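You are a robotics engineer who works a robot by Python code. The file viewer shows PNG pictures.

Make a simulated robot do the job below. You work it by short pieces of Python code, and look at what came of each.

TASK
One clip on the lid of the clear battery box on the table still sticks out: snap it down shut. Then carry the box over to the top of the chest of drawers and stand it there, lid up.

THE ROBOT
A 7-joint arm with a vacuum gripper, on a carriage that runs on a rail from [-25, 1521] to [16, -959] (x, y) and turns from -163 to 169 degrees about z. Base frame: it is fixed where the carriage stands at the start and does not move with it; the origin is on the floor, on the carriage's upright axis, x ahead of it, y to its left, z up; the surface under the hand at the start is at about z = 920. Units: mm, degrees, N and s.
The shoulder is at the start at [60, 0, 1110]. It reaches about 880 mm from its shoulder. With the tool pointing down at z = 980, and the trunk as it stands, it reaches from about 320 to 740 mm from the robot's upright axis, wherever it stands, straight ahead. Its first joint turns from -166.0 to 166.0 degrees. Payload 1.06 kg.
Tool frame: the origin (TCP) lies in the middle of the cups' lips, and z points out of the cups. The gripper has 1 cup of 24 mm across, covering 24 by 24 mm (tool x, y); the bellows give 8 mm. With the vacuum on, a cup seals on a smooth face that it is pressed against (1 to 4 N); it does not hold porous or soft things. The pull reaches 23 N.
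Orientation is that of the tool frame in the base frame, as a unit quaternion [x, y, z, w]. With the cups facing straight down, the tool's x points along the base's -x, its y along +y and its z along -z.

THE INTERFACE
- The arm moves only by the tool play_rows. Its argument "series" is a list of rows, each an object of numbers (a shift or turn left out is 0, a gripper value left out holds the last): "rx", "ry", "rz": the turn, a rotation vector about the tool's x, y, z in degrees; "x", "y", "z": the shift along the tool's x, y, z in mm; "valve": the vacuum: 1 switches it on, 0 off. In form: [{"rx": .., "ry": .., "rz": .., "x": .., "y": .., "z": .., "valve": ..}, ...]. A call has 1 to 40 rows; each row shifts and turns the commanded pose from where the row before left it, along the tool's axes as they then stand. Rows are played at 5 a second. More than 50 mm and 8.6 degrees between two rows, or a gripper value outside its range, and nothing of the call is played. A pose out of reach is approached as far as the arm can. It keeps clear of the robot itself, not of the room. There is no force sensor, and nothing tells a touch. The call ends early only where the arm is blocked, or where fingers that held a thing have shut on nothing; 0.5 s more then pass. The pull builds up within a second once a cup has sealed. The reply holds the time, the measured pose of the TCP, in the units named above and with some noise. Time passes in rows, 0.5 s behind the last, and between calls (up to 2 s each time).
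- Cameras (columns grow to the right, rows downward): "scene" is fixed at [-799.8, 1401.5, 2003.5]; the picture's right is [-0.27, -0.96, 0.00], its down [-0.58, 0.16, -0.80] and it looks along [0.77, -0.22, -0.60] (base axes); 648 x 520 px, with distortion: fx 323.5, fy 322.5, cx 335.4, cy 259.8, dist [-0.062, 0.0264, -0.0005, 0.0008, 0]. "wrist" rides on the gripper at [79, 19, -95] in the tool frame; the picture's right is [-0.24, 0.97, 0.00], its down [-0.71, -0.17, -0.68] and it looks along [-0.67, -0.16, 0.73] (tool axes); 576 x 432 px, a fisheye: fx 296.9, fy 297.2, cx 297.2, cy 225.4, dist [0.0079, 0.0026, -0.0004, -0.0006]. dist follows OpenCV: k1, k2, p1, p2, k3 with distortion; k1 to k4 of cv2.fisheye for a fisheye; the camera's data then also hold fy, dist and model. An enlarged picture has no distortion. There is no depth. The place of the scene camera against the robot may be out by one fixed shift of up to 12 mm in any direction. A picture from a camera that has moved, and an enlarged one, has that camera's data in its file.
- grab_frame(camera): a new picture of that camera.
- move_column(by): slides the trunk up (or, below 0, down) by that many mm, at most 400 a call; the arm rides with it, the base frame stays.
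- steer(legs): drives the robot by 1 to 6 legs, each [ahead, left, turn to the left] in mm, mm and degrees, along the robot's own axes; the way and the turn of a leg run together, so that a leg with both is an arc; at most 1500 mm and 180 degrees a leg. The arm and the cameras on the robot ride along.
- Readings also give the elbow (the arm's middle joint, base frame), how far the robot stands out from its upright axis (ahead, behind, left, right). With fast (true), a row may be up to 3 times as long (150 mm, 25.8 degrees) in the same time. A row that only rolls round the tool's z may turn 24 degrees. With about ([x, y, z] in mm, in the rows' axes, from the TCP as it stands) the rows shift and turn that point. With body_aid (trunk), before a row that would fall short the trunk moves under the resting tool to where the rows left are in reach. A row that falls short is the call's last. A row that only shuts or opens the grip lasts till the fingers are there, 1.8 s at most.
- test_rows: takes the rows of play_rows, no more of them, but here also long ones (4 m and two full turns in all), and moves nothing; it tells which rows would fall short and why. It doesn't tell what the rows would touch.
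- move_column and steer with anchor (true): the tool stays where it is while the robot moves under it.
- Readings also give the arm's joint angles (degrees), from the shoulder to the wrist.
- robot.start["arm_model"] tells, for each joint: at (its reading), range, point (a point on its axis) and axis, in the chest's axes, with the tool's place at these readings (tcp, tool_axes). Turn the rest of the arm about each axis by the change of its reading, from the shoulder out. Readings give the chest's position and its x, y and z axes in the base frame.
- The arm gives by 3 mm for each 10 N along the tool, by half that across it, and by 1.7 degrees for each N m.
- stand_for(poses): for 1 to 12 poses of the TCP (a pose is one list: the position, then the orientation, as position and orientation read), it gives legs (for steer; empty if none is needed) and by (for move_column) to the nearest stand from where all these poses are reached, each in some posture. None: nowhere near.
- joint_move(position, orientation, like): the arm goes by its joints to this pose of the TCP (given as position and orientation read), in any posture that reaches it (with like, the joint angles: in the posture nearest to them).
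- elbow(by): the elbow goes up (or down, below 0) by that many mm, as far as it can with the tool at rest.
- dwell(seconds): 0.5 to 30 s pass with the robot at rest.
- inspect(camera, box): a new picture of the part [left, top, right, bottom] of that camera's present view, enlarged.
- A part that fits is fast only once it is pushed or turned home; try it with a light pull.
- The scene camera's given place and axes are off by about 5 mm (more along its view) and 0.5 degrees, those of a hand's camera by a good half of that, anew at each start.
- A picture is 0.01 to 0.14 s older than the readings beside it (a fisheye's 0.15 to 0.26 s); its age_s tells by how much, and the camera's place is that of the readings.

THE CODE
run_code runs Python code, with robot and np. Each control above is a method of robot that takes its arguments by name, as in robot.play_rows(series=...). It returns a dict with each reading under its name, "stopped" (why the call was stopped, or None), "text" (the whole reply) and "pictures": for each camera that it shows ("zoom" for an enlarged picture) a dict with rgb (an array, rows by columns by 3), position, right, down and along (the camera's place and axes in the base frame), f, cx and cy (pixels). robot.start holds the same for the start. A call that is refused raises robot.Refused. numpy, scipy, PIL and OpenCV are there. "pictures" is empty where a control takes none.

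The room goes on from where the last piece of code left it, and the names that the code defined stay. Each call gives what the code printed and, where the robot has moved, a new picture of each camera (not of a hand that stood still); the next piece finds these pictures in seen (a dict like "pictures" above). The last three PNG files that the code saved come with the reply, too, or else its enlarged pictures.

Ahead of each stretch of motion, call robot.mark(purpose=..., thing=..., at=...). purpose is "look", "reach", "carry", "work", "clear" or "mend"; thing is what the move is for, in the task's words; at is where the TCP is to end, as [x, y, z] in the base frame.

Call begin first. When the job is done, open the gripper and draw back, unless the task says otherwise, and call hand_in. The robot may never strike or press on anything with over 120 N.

Request:
begin()

```text
The code runs in /workdir/runs/start0.
t: 0.0
position: [303.2, -239.0, 1237.6]
orientation: [0.0, 1.0, 0.0, 0.0]
joint angles: [67.3, -8.4, 20.1, 105.2, 2.9, 82.7, -47.7]
elbow: [67.2, 16.8, 1444.3]
trunk travel left (down, up): [-517.0, 73.0]
robot x, y, heading: [-1.8, 1.5, -0.0]
stands out: [357.0, 223.0, 1733.0, 1171.0]
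chest position: [-0.5, -0.1, 1110.1]
chest axes: [[1.0, 0.0, 0.0], [0.0, 1.0, 0.0], [0.0, 0.0, 1.0]]
at 0 s; pictures: scene, wrist
```

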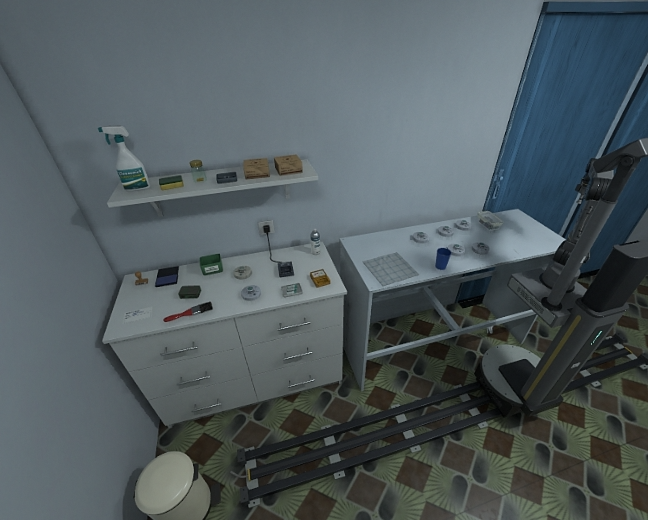

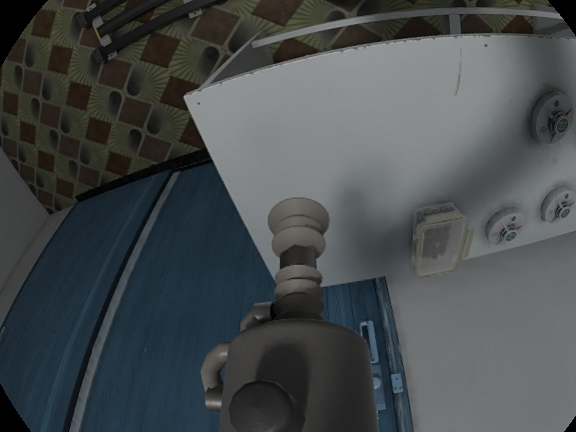

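```python
from PIL import Image
import json
s=robot.start
print({k:v for k,v in s.items() if k not in('pictures',)})
for c,p in s['pictures'].items(): print(c,{k:v for k,v in p.items() if k!='rgb'})
z1=robot.inspect(camera='wrist',box=[390,185,500,295])
z2=robot.inspect(camera='scene',box=[455,190,525,250])
z3=robot.inspect(camera='scene',box=[95,215,355,365])
for z in (z1,z2,z3): print({k:(v if k!='rgb' else v.shape) for k,v in z['pictures']['zoom'].items()})
```

```text
{'stopped': None, 'text': 't: 0.0\nposition: [303.2, -239.0, 1237.6]\norientation: [0.0, 1.0, 0.0, 0.0]\njoint angles: [67.3, -8.4, 20.1, 105.2, 2.9, 82.7, -47.7]\nelbow: [67.2, 16.8, 1444.3]\ntrunk travel left (down, up): [-517.0, 73.0]\nrobot x, y, heading: [-1.8, 1.5, -0.0]\nstands out: [357.0, 223.0, 1733.0, 1171.0]\nchest position: [-0.5, -0.1, 1110.1]\nchest axes: [[1.0, 0.0, 0.0], [0.0, 1.0, 0.0], [0.0, 0.0, 1.0]]', 't': 0.0, 'position': [303.2, -239.0, 1237.6], 'orientation': [0.0, 1.0, 0.0, 0.0], 'joint angles': [67.3, -8.4, 20.1, 105.2, 2.9, 82.7, -47.7], 'elbow': [67.2, 16.8, 1444.3], 'trunk travel left (down, up)': [-517.0, 73.0], 'robot x, y, heading': [-1.8, 1.5, -0.0], 'stands out': [357.0, 223.0, 1733.0, 1171.0], 'chest position': [-0.5, -0.1, 1110.1], 'chest axes': [[1.0, 0.0, 0.0], [0.0, 1.0, 0.0], [0.0, 0.0, 1.0]], 'arm_model': {'at': [67.27, -8.36, 20.14, 105.2, 2.89, 82.68, -47.7], 'range': [[-164.0, 164.0], [-84.0, 118.0], [-147.0, 147.0], [2.0, 147.0], [-164.0, 164.0], [-115.0, 115.0], [-172.0, 172.0]], 'point': [[60.0, 0.0, -163.7], [60.0, 0.0, 0.0], [54.4, 13.3, 98.4], [66.4, 17.7, 332.9], [145.2, -66.2, 355.3], [303.0, -239.6, 325.2], [303.0, -239.6, 255.2]], 'axis': [[0.0, 0.0, -1.0], [0.9223, 0.3864, 0.0], [-0.0562, 0.1341, 0.9894], [0.7343, 0.677, -0.0501], [0.6676, -0.7335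, -0.1276], [0.7396, 0.6731, 0.0], [-0.0001, 0.0, -1.0]], 'slides': [False, False, False, False, False, False, False], 'tcp': [303.0, -239.6, 127.2], 'tool_axes': [[-1.0, -0.0001, 0.0001], [-0.0001, 1.0, 0.0], [-0.0001, 0.0, -1.0]]}}
scene {'position': array([-799.8, 1401.5, 2003.5]), 'right': array([-0.2713, -0.9625,  0.    ]), 'down': array([-0.5803,  0.1636, -0.7978]), 'along': array([ 0.7679, -0.2164, -0.6029]), 'f': 323.5, 'cx': 335.4, 'cy': 259.8, 'fy': 322.5, 'dist': array([-0.062 ,  0.0264, -0.0005,  0.0008,  0.    ]), 'model': 'radial', 'age_s': 0.055}
wrist {'position': array([ 223.3, -219. , 1331.7]), 'right': array([ 2.342e-01,  9.722e-01, -1.000e-04]), 'down': array([ 0.7081, -0.1705,  0.6852]), 'along': array([ 0.6661, -0.1605, -0.7283]), 'f': 296.9, 'cx': 297.2, 'cy': 225.4, 'fy': 297.2, 'dist': array([ 0.0079,  0.0026, -0.0004, -0.0006]), 'model': 'fisheye', 'age_s': 0.254}
{'position': array([ 223.3, -219. , 1331.7]), 'right': array([ 2.342e-01,  9.722e-01, -1.000e-04]), 'down': array([ 0.7081, -0.1705,  0.6852]), 'along': array([ 0.6661, -0.1605, -0.7283]), 'f': 1141.9, 'cx': -369.1, 'cy': 218.4, 'age_s': 0.254, 'rgb': (576, 576, 3)}
{'position': array([-799.8, 1401.5, 2003.5]), 'right': array([-0.2713, -0.9625,  0.    ]), 'down': array([-0.5803,  0.1636, -0.7978]), 'along': array([ 0.7679, -0.2164, -0.6029]), 'f': 2737.9, 'cx': -1003.6, 'cy': 603.5, 'age_s': 0.055, 'rgb': (520, 648, 3)}
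{'position': array([-799.8, 1401.5, 2003.5]), 'right': array([-0.2713, -0.9625,  0.    ]), 'down': array([-0.5803,  0.1636, -0.7978]), 'along': array([ 0.7679, -0.2164, -0.6029]), 'f': 781.3, 'cx': 600.2, 'cy': 183.7, 'age_s': 0.055, 'rgb': (520, 648, 3)}
at 0 s; pictures: 002_zoom.png, 003_zoom.png, 004_zoom.png
```

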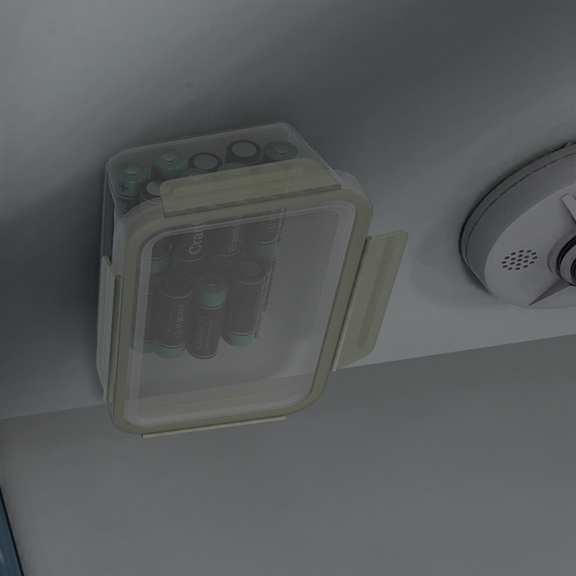

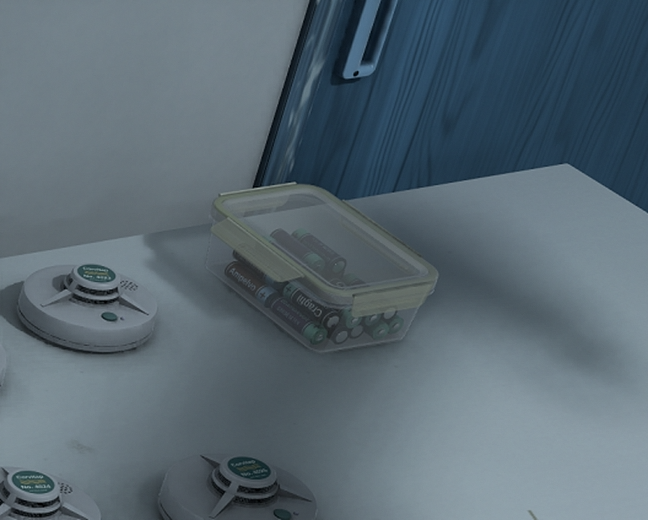

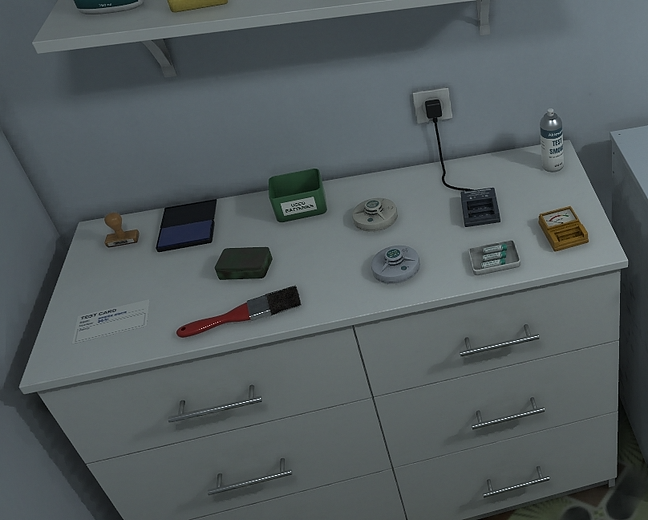

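```python
import cv2
def zoom(cam,box,name=None,gain=1.0,up=1):
    p=robot.inspect(camera=cam,box=box)['pictures']['zoom']
    if name:
        im=np.clip(p['rgb'].astype(float)*gain,0,255).astype(np.uint8)
        if up!=1: im=cv2.resize(im,None,fx=up,fy=up,interpolation=cv2.INTER_CUBIC)
        Image.fromarray(im).save(name)
    return p
def ray(p,u,v):
    if 'model' in p:
        K=np.array([[p['f'],0,p['cx']],[0,p['fy'],p['cy']],[0,0,1]])
        pt=np.array([[[u,v]]],float)
        if p['model']=='fisheye': x,y=cv2.fisheye.undistortPoints(pt,K,np.array(p['dist'],float))[0,0]
        else: x,y=cv2.undistortPoints(pt,K,np.array(p['dist'],float))[0,0]
    else: x,y=(u-p['cx'])/p['f'],(v-p['cy'])/p['f']
    d=x*p['right']+y*p['down']+p['along']
    return np.array(p['position'],float),d/np.linalg.norm(d)
def onz(p,u,v,z):
    o,d=ray(p,u,v); return o+d*(z-o[2])/d[2]
def proj(p,X):
    d=np.array(X,float)-p['position']; x,y=d@p['right']/(d@p['along']),d@p['down']/(d@p['along'])
    if 'model' in p:
        K=np.array([[p['f'],0,p['cx']],[0,p['fy'],p['cy']],[0,0,1]])
        if p['model']=='fisheye': return cv2.fisheye.distortPoints(np.array([[[x,y]]]),K,np.array(p['dist'],float))[0,0]
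        return cv2.projectPoints(np.array([[x,y,1.]]),np.zeros(3),np.zeros(3),K,np.array(p['dist'],float))[0][0,0]
    return np.array([x*p['f']+p['cx'],y*p['f']+p['cy']])
def tri(*obs):
    A=np.zeros((3,3));b=np.zeros(3);rs=[ray(*o) for o in obs]
    for o,d in rs:
        M=np.eye(3)-np.outer(d,d);A+=M;b+=M@o
    X=np.linalg.solve(A,b)
    return X,[round(float(np.linalg.norm(np.cross(X-o,d))),1) for o,d in rs]
np.set_printoptions(precision=1,suppress=True)
W0=zoom('wrist',[402,198,484,280],'a.png',1.8,1.5)
S0=zoom('scene',[472,205,508,234],'b.png',1.6,1.5)
```

```text
at 0 s; pictures: a.png, b.png
```

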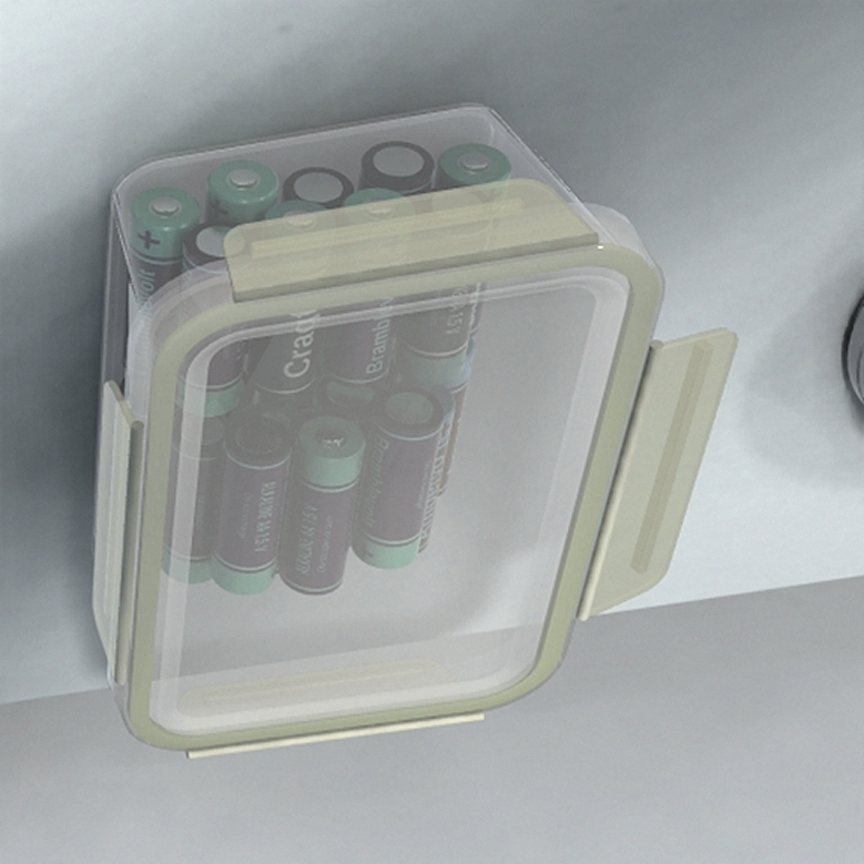

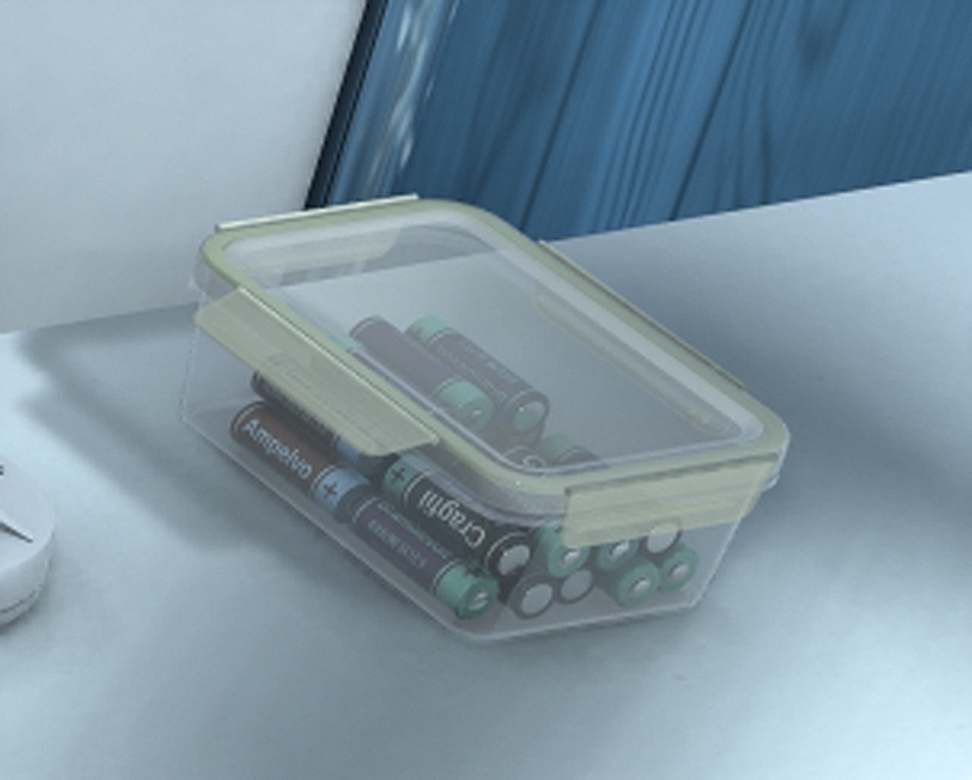

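```python
pts={'near-y':((233,298),(779,455)),'near+y':((598,240),(567,490)),'far-y':((188,755),(416,196)),'far+y':((483,716),(217,228)),
'+y near':((657,342),(440,441)),'+y far':((583,619),(243,286)),'-y near':((137,422),(747,390)),'-y far':((121,682),(541,241)),
'clip near':((738,330),(368,460)),'clip far':((665,585),(190,320))}
g=lambda p:((p[0]+.5)/1.5-.5,(p[1]+.5)/1.5-.5)
P={}
for k,(w,s_) in pts.items():
    X,e=tri((W0,*g(w)),(S0,*g(s_)));P[k]=X;print(k,X,e, onz(W0,*g(w),975))
SC=robot.start['pictures']['scene'];WR=robot.start['pictures']['wrist']
print('table corner near -y',tri((WR,184,96),(SC,565,239)))
print('table corner far -y',onz(SC,518,209,920))
print('bottom',tri((W0,*g((490,103))),(S0,*g((470,643)))),tri((W0,*g((118,168))),(S0,*g((698,606)))))
```

```text
near-y [588.  -80.3 986.1] [1.0, 1.0] [601.2 -75.5 975. ]
near+y [588.8 -11.9 985.5] [1.2, 1.2] [601.6  -5.  975. ]
far-y [745.6 -79.2 985.9] [1.1, 1.1] [764.2 -74.4 975. ]
far+y [745.8 -11.3 985.5] [1.5, 1.5] [764.4  -4.3 975. ]
+y near [621.4   4.8 985.5] [1.2, 1.2] [635.4  12.3 975. ]
+y far [711.1   4.9 986.8] [1.1, 1.1] [729.8  13.2 975. ]
-y near [621.8 -96.9 985.4] [0.8, 0.8] [635.  -92.9 975. ]
-y far [711.5 -96.5 986.2] [1.1, 1.1] [729.2 -92.2 975. ]
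clip near [626.4  23.2 980.4] [2.0, 2.0] [635.6  28.1 975. ]
clip far [707.7  23.7 981.6] [2.3, 2.3] [720.9  29.6 975. ]
table corner near -y (array([ 323.3, -366.9,  968.4]), [32.5, 32.5])
table corner far -y [ 808.  -412.3  920. ]
bottom (array([600.4,  -8.1, 929.4]), [1.2, 1.2]) (array([601.4, -85.1, 928.3]), [1.3, 1.3])
at 0 s; pictures: none, as the robot has not moved
```

```python
C1=zoom('scene',[270,230,430,400],'a.png',1.6,1.5)
C2=zoom('scene',[95,230,355,440],'b.png',1.6,1.8)
G0=zoom('wrist',[190,180,410,400],'c.png',1.8,1.5)
```

```text
at 0 s; pictures: a.png, b.png, c.png
```

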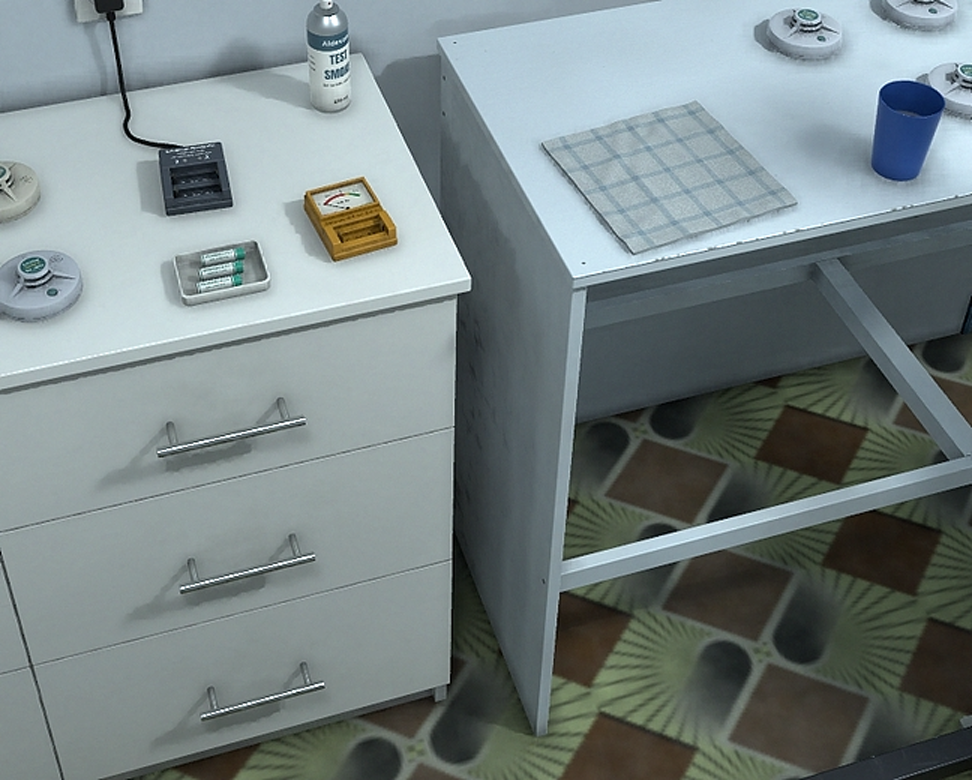

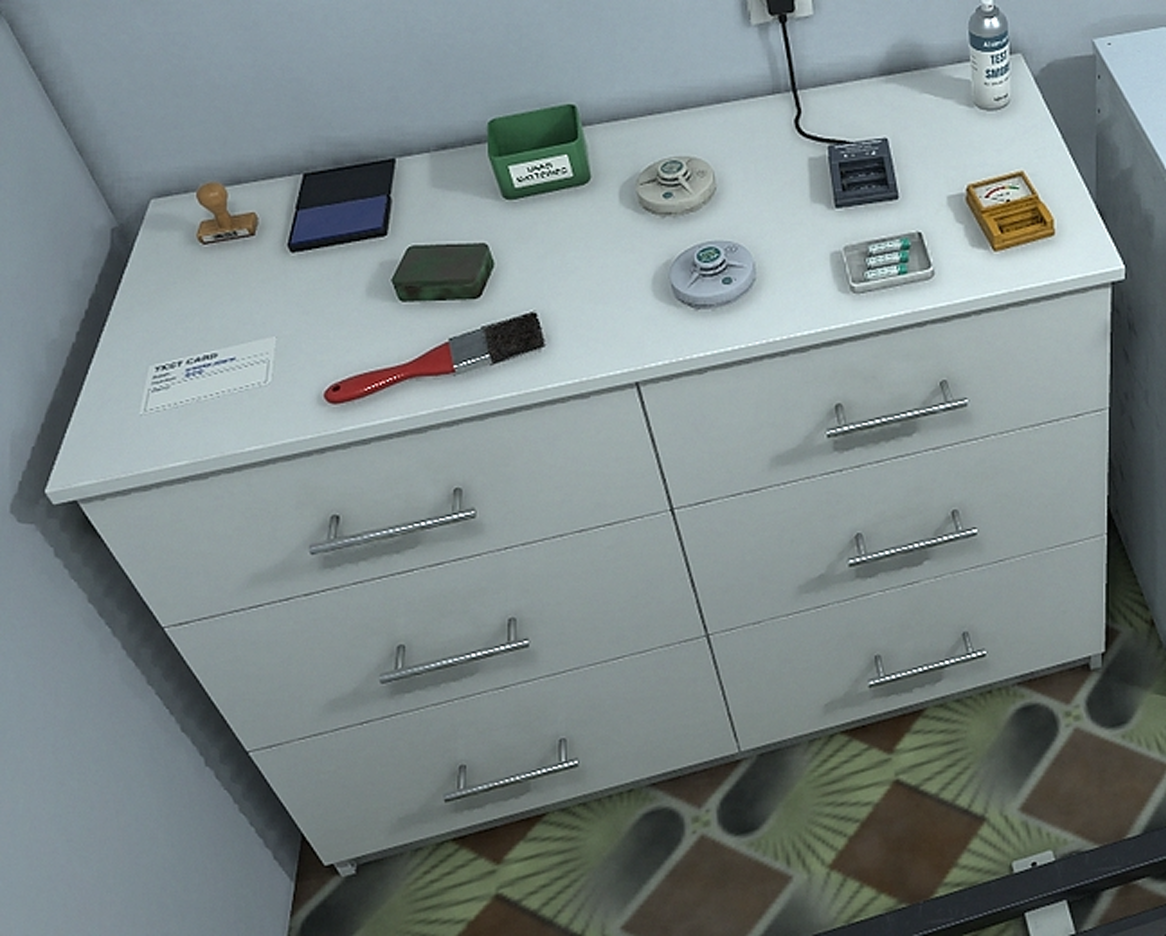

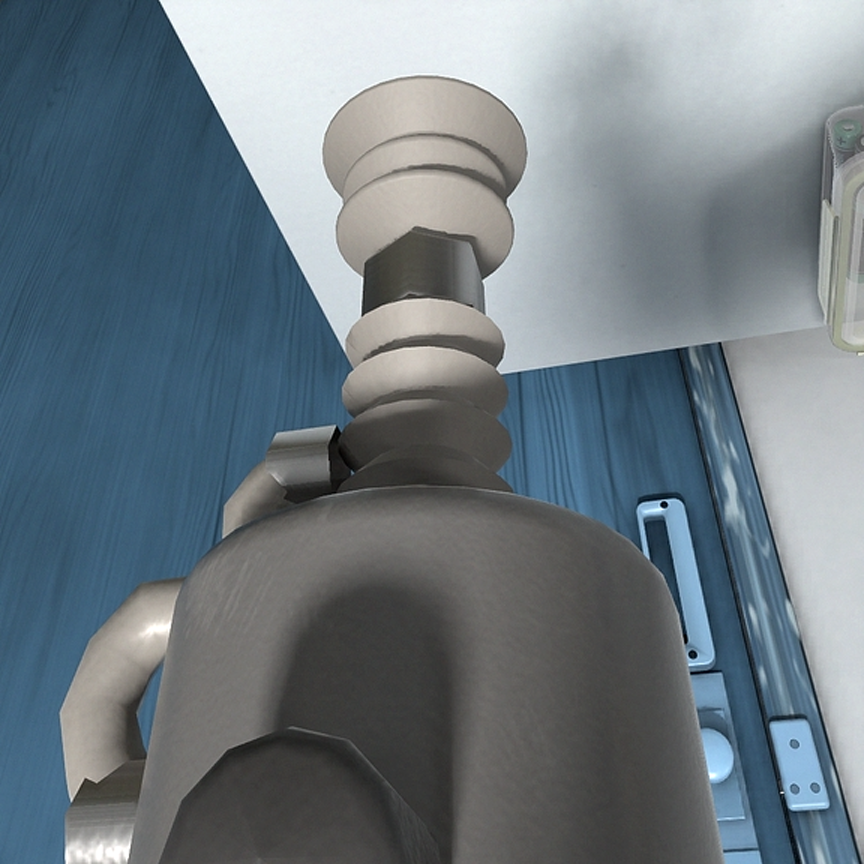

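```python
def gg(p,k): return ((p[0]+.5)/k-.5,(p[1]+.5)/k-.5)
def onx(p,u,v,x):
    o,d=ray(p,u,v); return o+d*(x-o[0])/d[0]
print('table foot',onz(C1,*g((540,737)),0))
for z in (915,920,925,930): print(z,'table corners',onz(C1,*g((573,279)),z),onz(C1,*g((439,39)),z), 'wrist', onz(WR,184,96,z), onz(G0,*g((718,343)),z))
print('chest foot',onz(C1,*g((445,700)),0),onz(C2,*gg((343,877),1.8),0))
for z in (780,800,820,840,860,880):
    print(z,[onz(C2,*gg(q,1.8),z) for q in [(1125,267),(1021,53),(152,199),(45,491)]])
def topview(p,z,x0,x1,y0,y1,k=1.0,gain=1.6,step=50):
    ys=np.arange(y1,y0,-1/k);xs=np.arange(x1,x0,-1/k)
    Y,X=np.meshgrid(ys,xs);D=np.stack([X,Y,np.full_like(X,z)],-1)-p['position']
    a=D@p['along'];x=D@p['right']/a;y=D@p['down']/a
    if p.get('model')=='fisheye':
        r=np.hypot(D@p['right'],D@p['down']);th=np.arctan2(r,a);d=p['dist'];td=th*(1+d[0]*th**2+d[1]*th**4+d[2]*th**6+d[3]*th**8)
        u=(D@p['right'])/r*td*p['f']+p['cx'];v=(D@p['down'])/r*td*p['fy']+p['cy']
    else: u=x*p['f']+p['cx'];v=y*p['f']+p['cy']
    im=cv2.remap(np.clip(p['rgb']*gain,0,255).astype(np.uint8),u.astype(np.float32),v.astype(np.float32),cv2.INTER_CUBIC)
    for xx in range(int(np.ceil(x0/step)*step),int(x1),step):
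        r=int((x1-xx)*k);cv2.putText(im,str(xx),(0,r),0,.4,(255,0,0))
        for yy in range(int(np.ceil(y0/step)*step),int(y1),step):
            c=int((y1-yy)*k);cv2.circle(im,(c,r),1,(255,0,0),-1);cv2.putText(im,str(yy),(c-12,12),0,.35,(255,0,0))
    return im
```

```text
table foot [288.1 910.    0. ]
915 table corners [289.8 919.4 915. ] [788.1 926.1 915. ] wrist [ 309.  -412.5  915. ] [ 818.3 -146.3  915. ]
920 table corners [284.8 921.7 920. ] [780.8 928.3 920. ] wrist [ 308.  -410.2  920. ] [ 811.2 -147.2  920. ]
925 table corners [279.8 923.9 925. ] [773.5 930.5 925. ] wrist [ 307.  -407.8  925. ] [ 804.1 -148.1  925. ]
930 table corners [274.8 926.1 930. ] [766.2 932.7 930. ] wrist [ 305.9 -405.5  930. ] [ 796.9 -148.9  930. ]
chest foot [ 383.4 1027.7    0. ] [ 363.4 2140.7    0. ]
780 [array([461.1, 979.7, 780. ]), array([981.4, 989.6, 780. ]), array([ 955.9, 2228. ,  780. ]), array([ 438.1, 2220.8,  780. ])]
800 [array([440.5, 986.6, 800. ]), array([952.3, 996.3, 800. ]), array([ 927.2, 2214.5,  800. ]), array([ 417.8, 2207.4,  800. ])]
820 [array([419.9, 993.5, 820. ]), array([ 923.2, 1003.1,  820. ]), array([ 898.5, 2201. ,  820. ]), array([ 397.6, 2194. ,  820. ])]
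840 [array([ 399.3, 1000.4,  840. ]), array([ 894. , 1009.8,  840. ]), array([ 869.8, 2187.5,  840. ]), array([ 377.4, 2180.6,  840. ])]
860 [array([ 378.7, 1007.3,  860. ]), array([ 864.9, 1016.5,  860. ]), array([ 841.1, 2174. ,  860. ]), array([ 357.1, 2167.2,  860. ])]
880 [array([ 358.1, 1014.2,  880. ]), array([ 835.8, 1023.3,  880. ]), array([ 812.4, 2160.5,  880. ]), array([ 336.9, 2153.8,  880. ])]
at 0 s; pictures: none, as the robot has not moved
```

```python
print('wall foot',onz(C1,*g((580,424)),0),onz(C1,*g((860,353)),0))
# drawer front vertical edges
for x in (340,350,360,370,380):
    print(x,[onx(C2,*gg(q,1.8),x) for q in [(1111,286),(1108,409),(1106,535),(1104,652)]],[onx(C2,*gg(q,1.8),x-19) for q in [(79,503),(164,628),(248,751),(325,866)]])
CT=zoom('scene',[170,240,290,330])
Image.fromarray(topview(CT,885,330,850,1280,1950,1.5)).save('a.png')
SH=zoom('scene',[90,110,330,250],'b.png',1.6,1.5)
```

```text
wall foot [841.3 637.4   0. ] [863.4  61.4   0. ]
340 [array([ 340. , 1037. ,  871.3]), array([ 340. , 1037.6,  656.9]), array([ 340. , 1036.7,  398.4]), array([ 340. , 1035.9,  114. ])] [array([ 321. , 2123.2,  870.1]), array([ 321. , 2123.5,  654.9]), array([ 321. , 2123.4,  399.8]), array([ 321. , 2124.9,  110.5])]
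350 [array([ 350. , 1033.8,  861.4]), array([ 350. , 1034.4,  645.1]), array([ 350. , 1033.5,  384.3]), array([ 350. , 1032.7,   97.4])] [array([ 331. , 2129.7,  860. ]), array([ 331. , 2129.9,  642.9]), array([ 331. , 2129.8,  385.5]), array([ 331. , 2131.3,   93.6])]
360 [array([ 360. , 1030.6,  851.5]), array([ 360. , 1031.2,  633.2]), array([ 360. , 1030.3,  370.2]), array([ 360. , 1029.5,   80.8])] [array([ 341. , 2136.1,  849.9]), array([ 341. , 2136.3,  630.8]), array([ 341. , 2136.3,  371.2]), array([ 341. , 2137.8,   76.7])]
370 [array([ 370. , 1027.4,  841.5]), array([ 370. , 1028. ,  621.4]), array([ 370. , 1027.1,  356.2]), array([ 370. , 1026.3,   64.2])] [array([ 351. , 2142.6,  839.7]), array([ 351. , 2142.8,  618.8]), array([ 351. , 2142.7,  356.9]), array([ 351. , 2144.2,   59.8])]
380 [array([ 380. , 1024.2,  831.6]), array([ 380. , 1024.8,  609.6]), array([ 380. , 1023.9,  342.1]), array([ 380. , 1023.1,   47.6])] [array([ 361. , 2149. ,  829.6]), array([ 361. , 2149.2,  606.8]), array([ 361. , 2149.1,  342.5]), array([ 361. , 2150.7,   42.9])]
at 0 s; pictures: a.png, b.png
```

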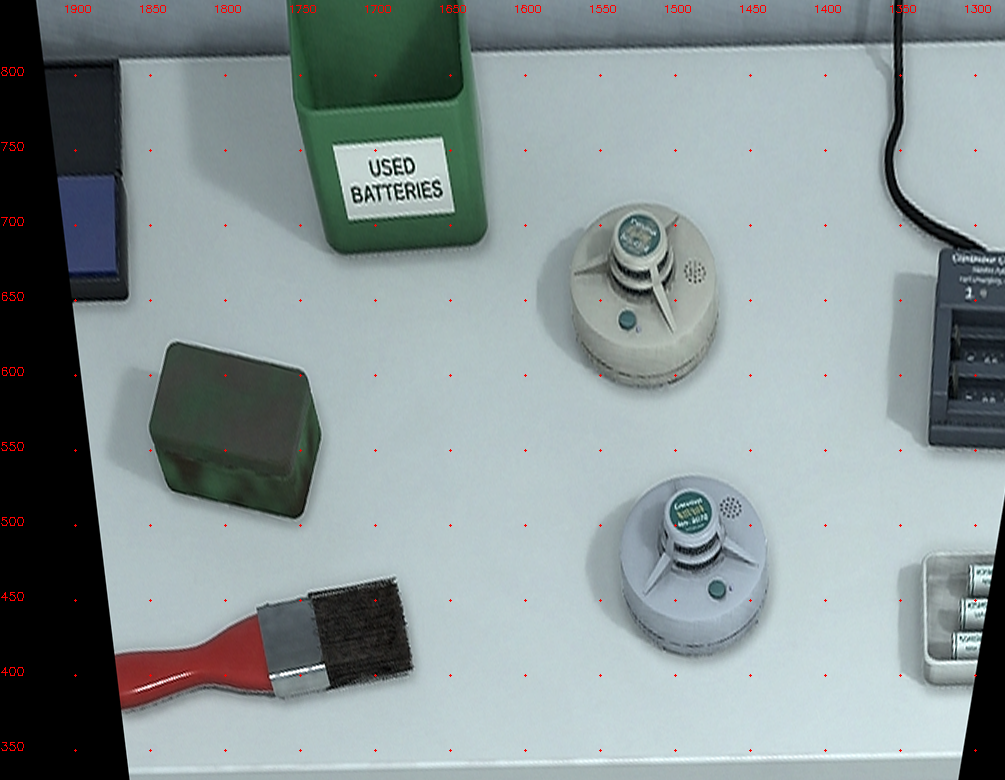

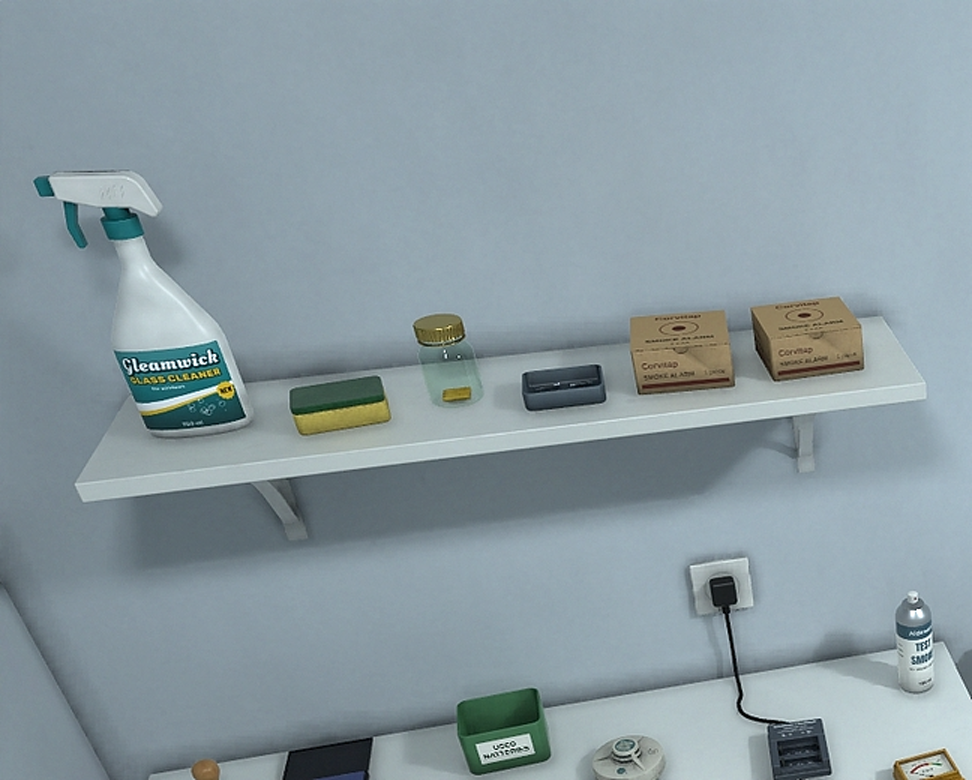

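```python
from scipy.spatial.transform import Rotation as R
b=onx(SH,*g((882,318)),832);print('shelf',b,onz(SH,*g((926,383)),b[2]),onz(SH,*g((75,484)),b[2]))
print('cup',onz(C1,*g((896,165)),920))
last=robot.start
def rows_for(path,start=None,valve=None):
    # path: list of (pos, Rotation)
    p0,R0=start if start else (np.array(last['position']),R.from_quat(last['orientation']))
    rows=[]
    for p,Rr in path:
        d=R0.inv().apply(np.array(p)-p0);rv=np.degrees((R0.inv()*Rr).as_rotvec())
        r=dict(x=float(d[0]),y=float(d[1]),z=float(d[2]),rx=float(rv[0]),ry=float(rv[1]),rz=float(rv[2]))
        if valve is not None:r['valve']=valve
        rows.append(r);p0,R0=np.array(p,float),Rr
    return rows
DOWN=R.from_quat([0,1,0,0])
def bez(cp,n):
    cp=np.array(cp,float);out=[]
    def f(t):
        q=cp.copy()
        while len(q)>1:q=q[:-1]*(1-t)+q[1:]*t
        return q[0]
    ts=np.linspace(0,1,400);Q=np.array([f(t) for t in ts]);L=np.r_[0,np.cumsum(np.linalg.norm(np.diff(Q,axis=0),axis=1))]
    for i in range(1,n+1):
        u=(1-np.cos(np.pi*i/n))/2;out.append(f(np.interp(u*L[-1],L,ts)))
    return out
def play(rows,**k):
    global last
    last=robot.play_rows(series=rows,**k);print(last['text']);return last
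tgt=[664,29,1015]
rows=rows_for([(p,DOWN) for p in bez([last['position'],[640,12,1120],tgt],18)])
t=robot.test_rows(series=rows);print(t['text'])
```

```text
shelf [ 832.  1094.9 1410.1] [ 603.3 1089.  1410.1] [ 584.6 1988.3 1410.1]
cup [368.3 477.9 920. ]
every row is in reach
at 0 s; pictures: scene, wrist
```

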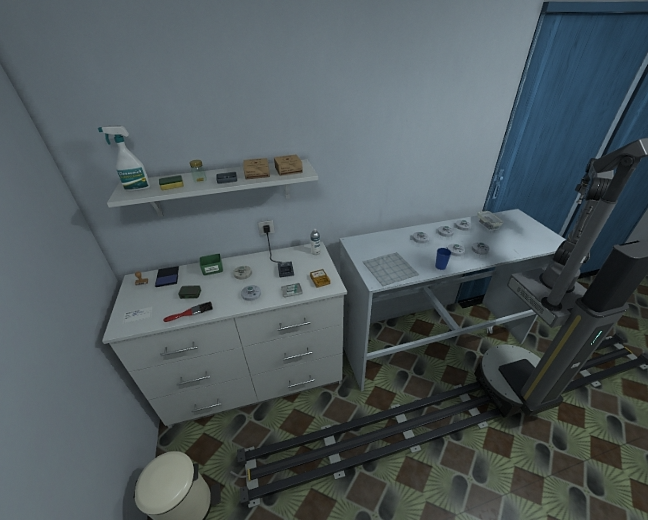

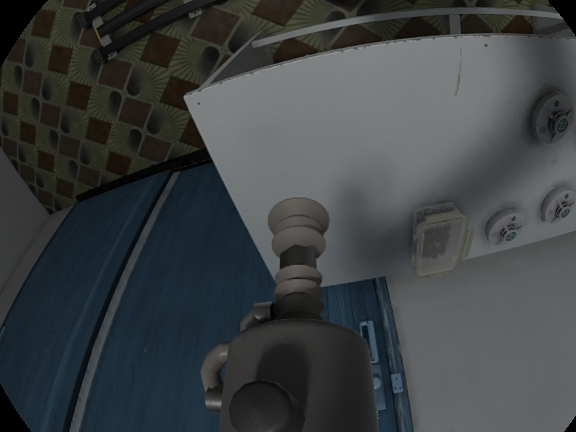

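```python
robot.mark(purpose='reach',thing='clip on the lid of the battery box',at=tgt)
play(rows)
W1=robot.grab_frame(camera='wrist')['pictures']['wrist']
print({k:v for k,v in W1.items() if k!='rgb'})
print({k:proj(W1,v) for k,v in P.items()})
S1=zoom('scene',[465,192,515,234],'b.png',1.6,1.5)
```

```text
t: 4.0
position: [662.1, 28.4, 1013.7]
orientation: [0.0, 1.0, 0.0, 0.0]
joint angles: [14.5, 50.8, 32.1, 65.1, -25.8, 70.8, 16.2]
elbow: [333.1, -49.9, 1294.9]
joints allow a turn about the tool's z of: [170.0, -200.0]
trunk travel left (down, up): [-517.0, 73.0]
robot x, y, heading: [-1.8, 1.5, -0.0]
stands out: [710.0, 223.0, 1733.0, 1171.0]
chest position: [-0.5, -0.1, 1110.3]
chest axes: [[1.0, 0.0, 0.0], [0.0, 1.0, 0.0], [0.0, 0.0, 1.0]]
{'position': array([ 582.5,   48.3, 1106.2]), 'right': array([ 0.2,  1. , -0. ]), 'down': array([ 0.7, -0.2,  0.7]), 'along': array([ 0.7, -0.2, -0.7]), 'f': 296.9, 'cx': 297.2, 'cy': 225.4, 'fy': 297.2, 'dist': array([ 0.,  0., -0., -0.]), 'model': 'fisheye', 'age_s': 0.239}
{'near-y': array([ 57.1, 116.3]), 'near+y': array([159.8,  62.1]), 'far-y': array([187.4, 296.4]), 'far+y': array([269.5, 287.1]), '+y near': array([221.3, 116.4]), '+y far': array([277.6, 253.4]), '-y near': array([ 71.1, 174.2]), '-y far': array([146.2, 272.3]), 'clip near': array([265.5, 111.3]), 'clip far': array([306.4, 238.5])}
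at 4 s; pictures: scene, wrist, b.png
```

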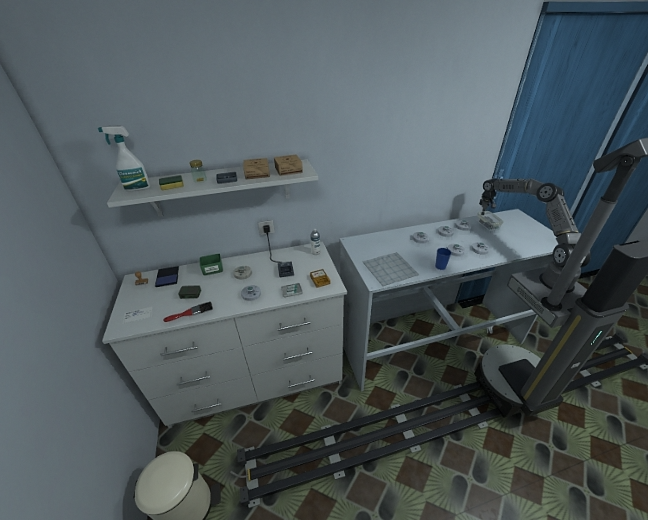

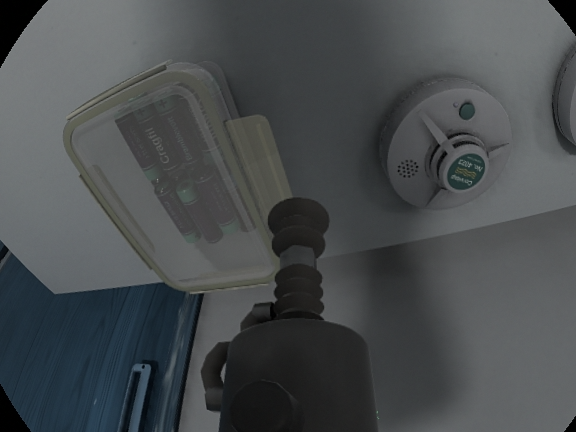

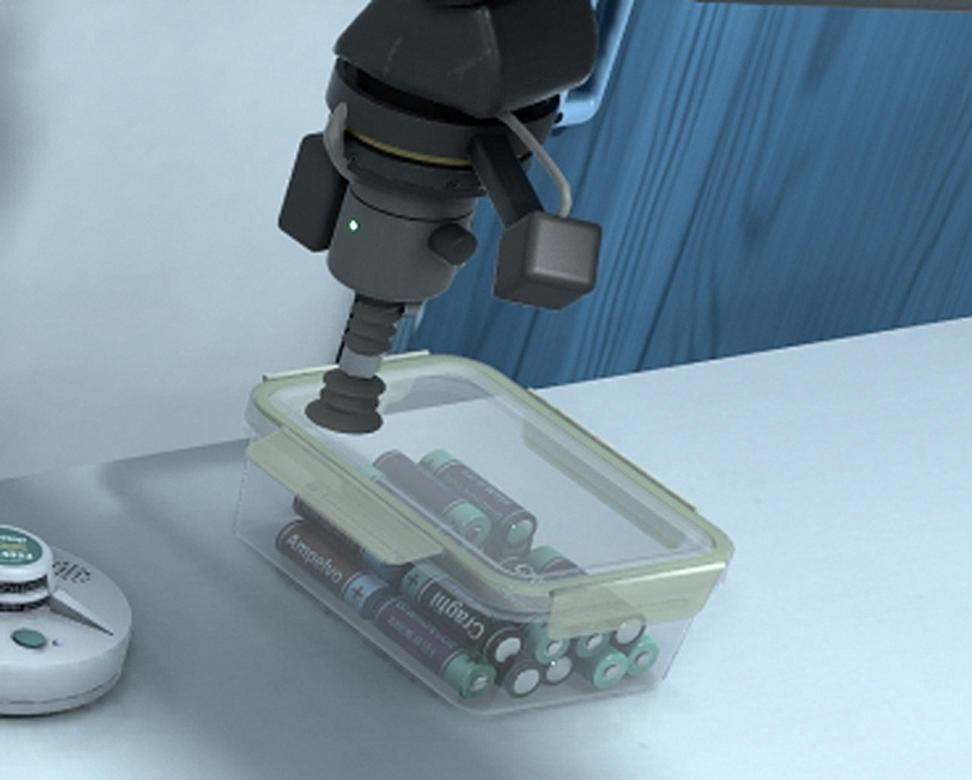

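```python
W1a=zoom('wrist',[140,45,340,245],'a.png',2.0,1.5)
W1b=zoom('wrist',[55,50,305,300],'b.png',2.0,1.5)
W1c=zoom('wrist',[205,100,285,180],'c.png',2.2,1.5)
print(W1a['position'],W1b['position'],W1c['position'])
print('tcp proj',proj(W1a,last['position'])*1.5,proj(S1,last['position'])*1.5, proj(G0,robot.start['position'])*1.5)
```

```text
[ 582.5   48.3 1106.2] [ 582.5   48.3 1106.2] [ 582.5   48.3 1106.2]
tcp proj [686.9 761.7] [334.9 428.8] [413.8 132.3]
at 4 s; pictures: a.png, b.png, c.png
```

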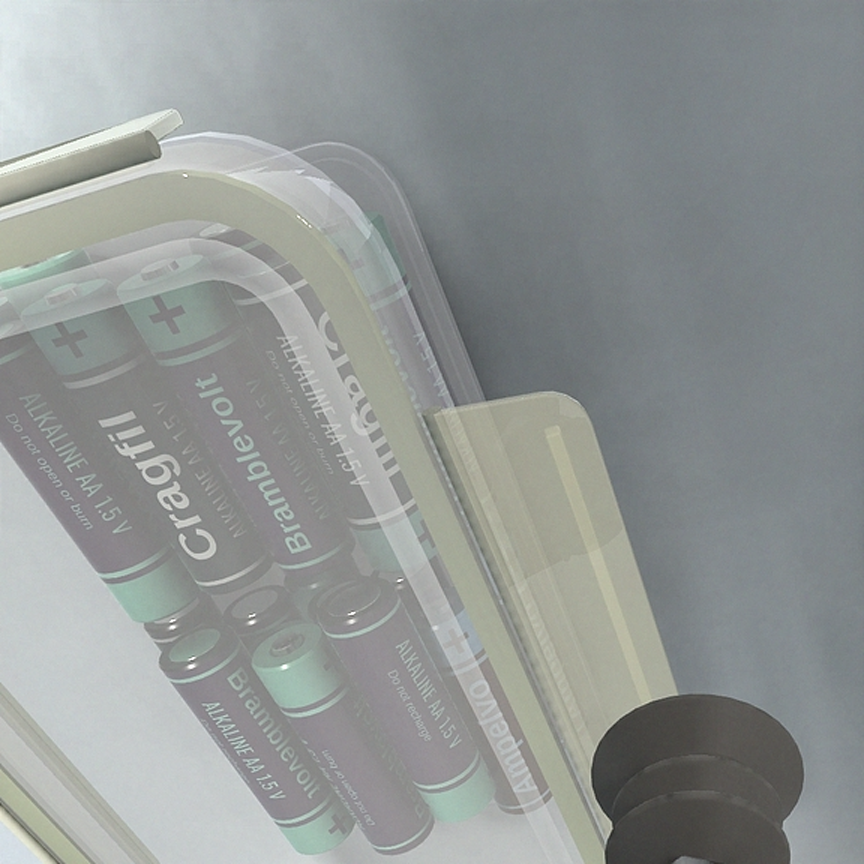

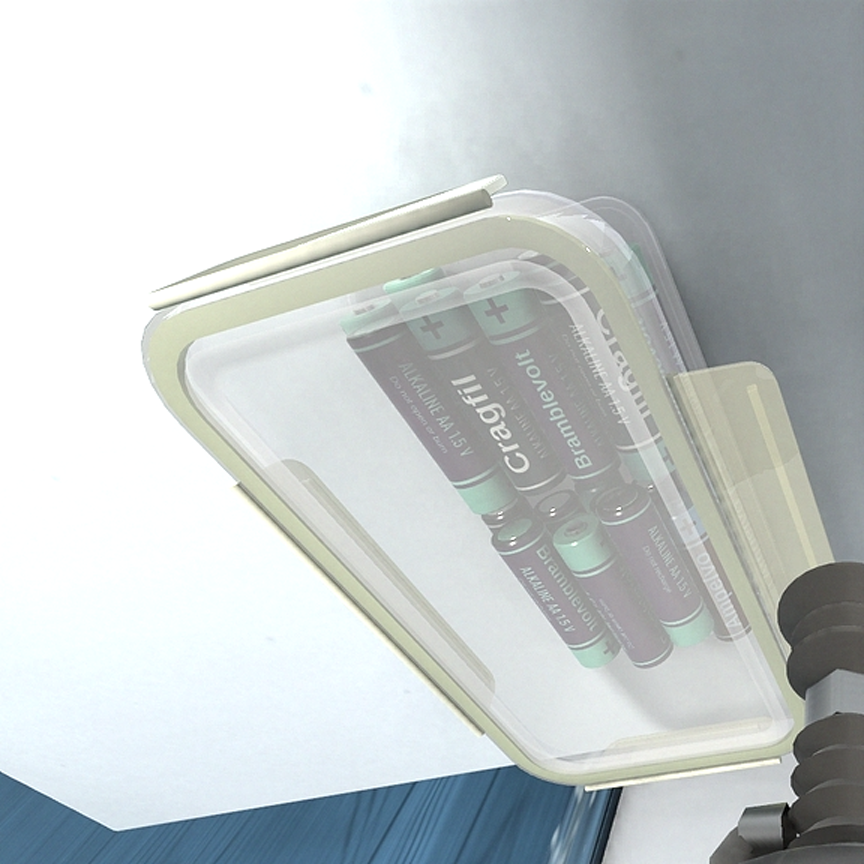

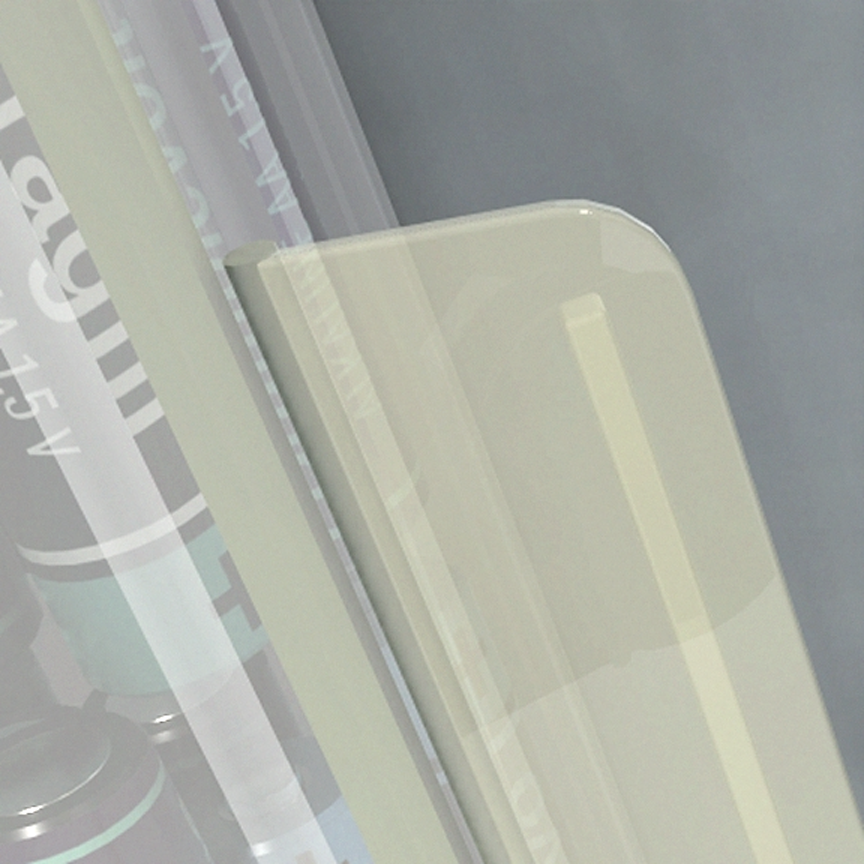

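```python
w1={'near-y':(151,301),'near+y':(489,198),'far-y':(586,788),'far+y':(779,762),'+y near':(673,377),'-y near':(237,485),'-y far':(484,734)}
for k,q in w1.items():
    print(k,tri((W0,*g(pts[k][0])),(W1b,*g(q))),tri((W0,*g(pts[k][0])),(W1b,*g(q)),(S0,*g(pts[k][1]))))
for z in (978,980,982,984,986):
    print(z,'hinge',onz(W1c,*g((250,253)),z),onz(W1c,*g((497,860)),z),'edge',onz(W1c,*g((700,310)),z-4),onz(W1c,*g((860,785)),z-4),'end',onz(W1c,*g((560,205)),z-3))
print(onz(W1a,*g((592,765)),1013.7),onz(W1a,*g((804,775)),1013.7),onz(W1a,*g((697,694)),1013.7))
print('rib',tri((W0,*g((706,342))),(W1c,*g((584,305)))))
print('table corner',tri((WR,284,291),(W1b,*g((116,830)))), onz(W1b,*g((116,830)),920))
print('bottom corner',tri((W0,*g((485,104))),(W1b,*g((625,203)))))
```

```text
near-y (array([592.4, -78.4, 982.6]), [0.6, 0.6]) (array([590.7, -79.9, 983.5]), [1.2, 2.6, 3.0])
near+y (array([591.8, -10.7, 984.4]), [0.2, 0.2]) (array([590.6, -11.6, 984.4]), [1.0, 1.5, 2.2])
far-y (array([747.7, -78.4, 983.6]), [1.9, 1.9]) (array([746. , -78.6, 984.6]), [2.0, 2.2, 1.1])
far+y (array([745. , -11.5, 985.9]), [1.5, 1.5]) (array([745.3, -11.4, 985.2]), [2.0, 1.1, 0.9])
+y near (array([624.6,   5.9, 984.7]), [0.4, 0.4]) (array([623.2,   5.1, 984.8]), [0.7, 1.7, 2.3])
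-y near (array([626.4, -95.3, 981.7]), [0.5, 0.5]) (array([624.7, -96.5, 982.9]), [1.0, 2.5, 2.9])
-y far (array([715.5, -95.1, 982.5]), [1.8, 1.8]) (array([713.2, -95.7, 984.1]), [1.8, 2.8, 2.3])
978 hinge [626.7   3.2 978. ] [661.4   2.7 978. ] edge [635.9  22.  974. ] [663.9  22.5 974. ] end [629.1  17.3 975. ]
980 hinge [626.    3.9 980. ] [660.2   3.4 980. ] edge [635.1  22.4 976. ] [662.7  22.9 976. ] end [628.3  17.8 977. ]
982 hinge [625.3   4.6 982. ] [659.    4.1 982. ] edge [634.3  22.8 978. ] [661.5  23.3 978. ] end [627.6  18.3 979. ]
984 hinge [624.7   5.3 984. ] [657.7   4.8 984. ] edge [633.5  23.2 980. ] [660.2  23.7 980. ] end [626.9  18.7 981. ]
986 hinge [624.   6. 986.] [656.5   5.5 986. ] edge [632.7  23.6 982. ] [659.   24.1 982. ] end [626.2  19.2 983. ]
[ 659.8   17.  1013.7] [ 667.5   41.9 1013.7] [ 652.3   32.  1013.7]
rib (array([631.5,  18.4, 980.7]), [0.3, 0.3])
table corner (array([ 799.8, -390.8,  925.1]), [0.0, 0.0]) [ 806.  -403.2  920. ]
bottom corner (array([604. ,  -8.1, 928. ]), [0.7, 0.7])
at 4 s; pictures: none, as the robot has not moved
```

```python
robot.mark(purpose='work',thing='clip on the lid of the battery box',at=[667,18,967])
path=[(663.5,28.5,1008),(665.5,28.6,999),(667,28.6,990),(667,28.6,984),(667,28.3,979.5),(667,27.3,975.5),(667,26,973)]
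play(rows_for([(p,DOWN) for p in path]))
robot.grab_frame(camera='wrist')
W2=zoom('wrist',[170,70,370,270],'a.png',2.2,1.5)
S2=zoom('scene',[470,203,510,236],'b.png',1.7,1.5)
```

```text
t: 5.9
position: [666.6, 26.2, 974.4]
orientation: [0.0, 1.0, 0.0, 0.0]
joint angles: [14.9, 54.7, 32.4, 65.5, -28.3, 67.2, 17.0]
elbow: [343.1, -55.0, 1275.7]
joints allow a turn about the tool's z of: [180.0, -200.0]
trunk travel left (down, up): [-517.0, 73.0]
robot x, y, heading: [-1.8, 1.5, -0.0]
stands out: [716.0, 223.0, 1733.0, 1171.0]
chest position: [-0.5, -0.1, 1110.2]
chest axes: [[1.0, 0.0, 0.0], [0.0, 1.0, 0.0], [0.0, 0.0, 1.0]]
at 6 s; pictures: scene, wrist, a.png, b.png
```

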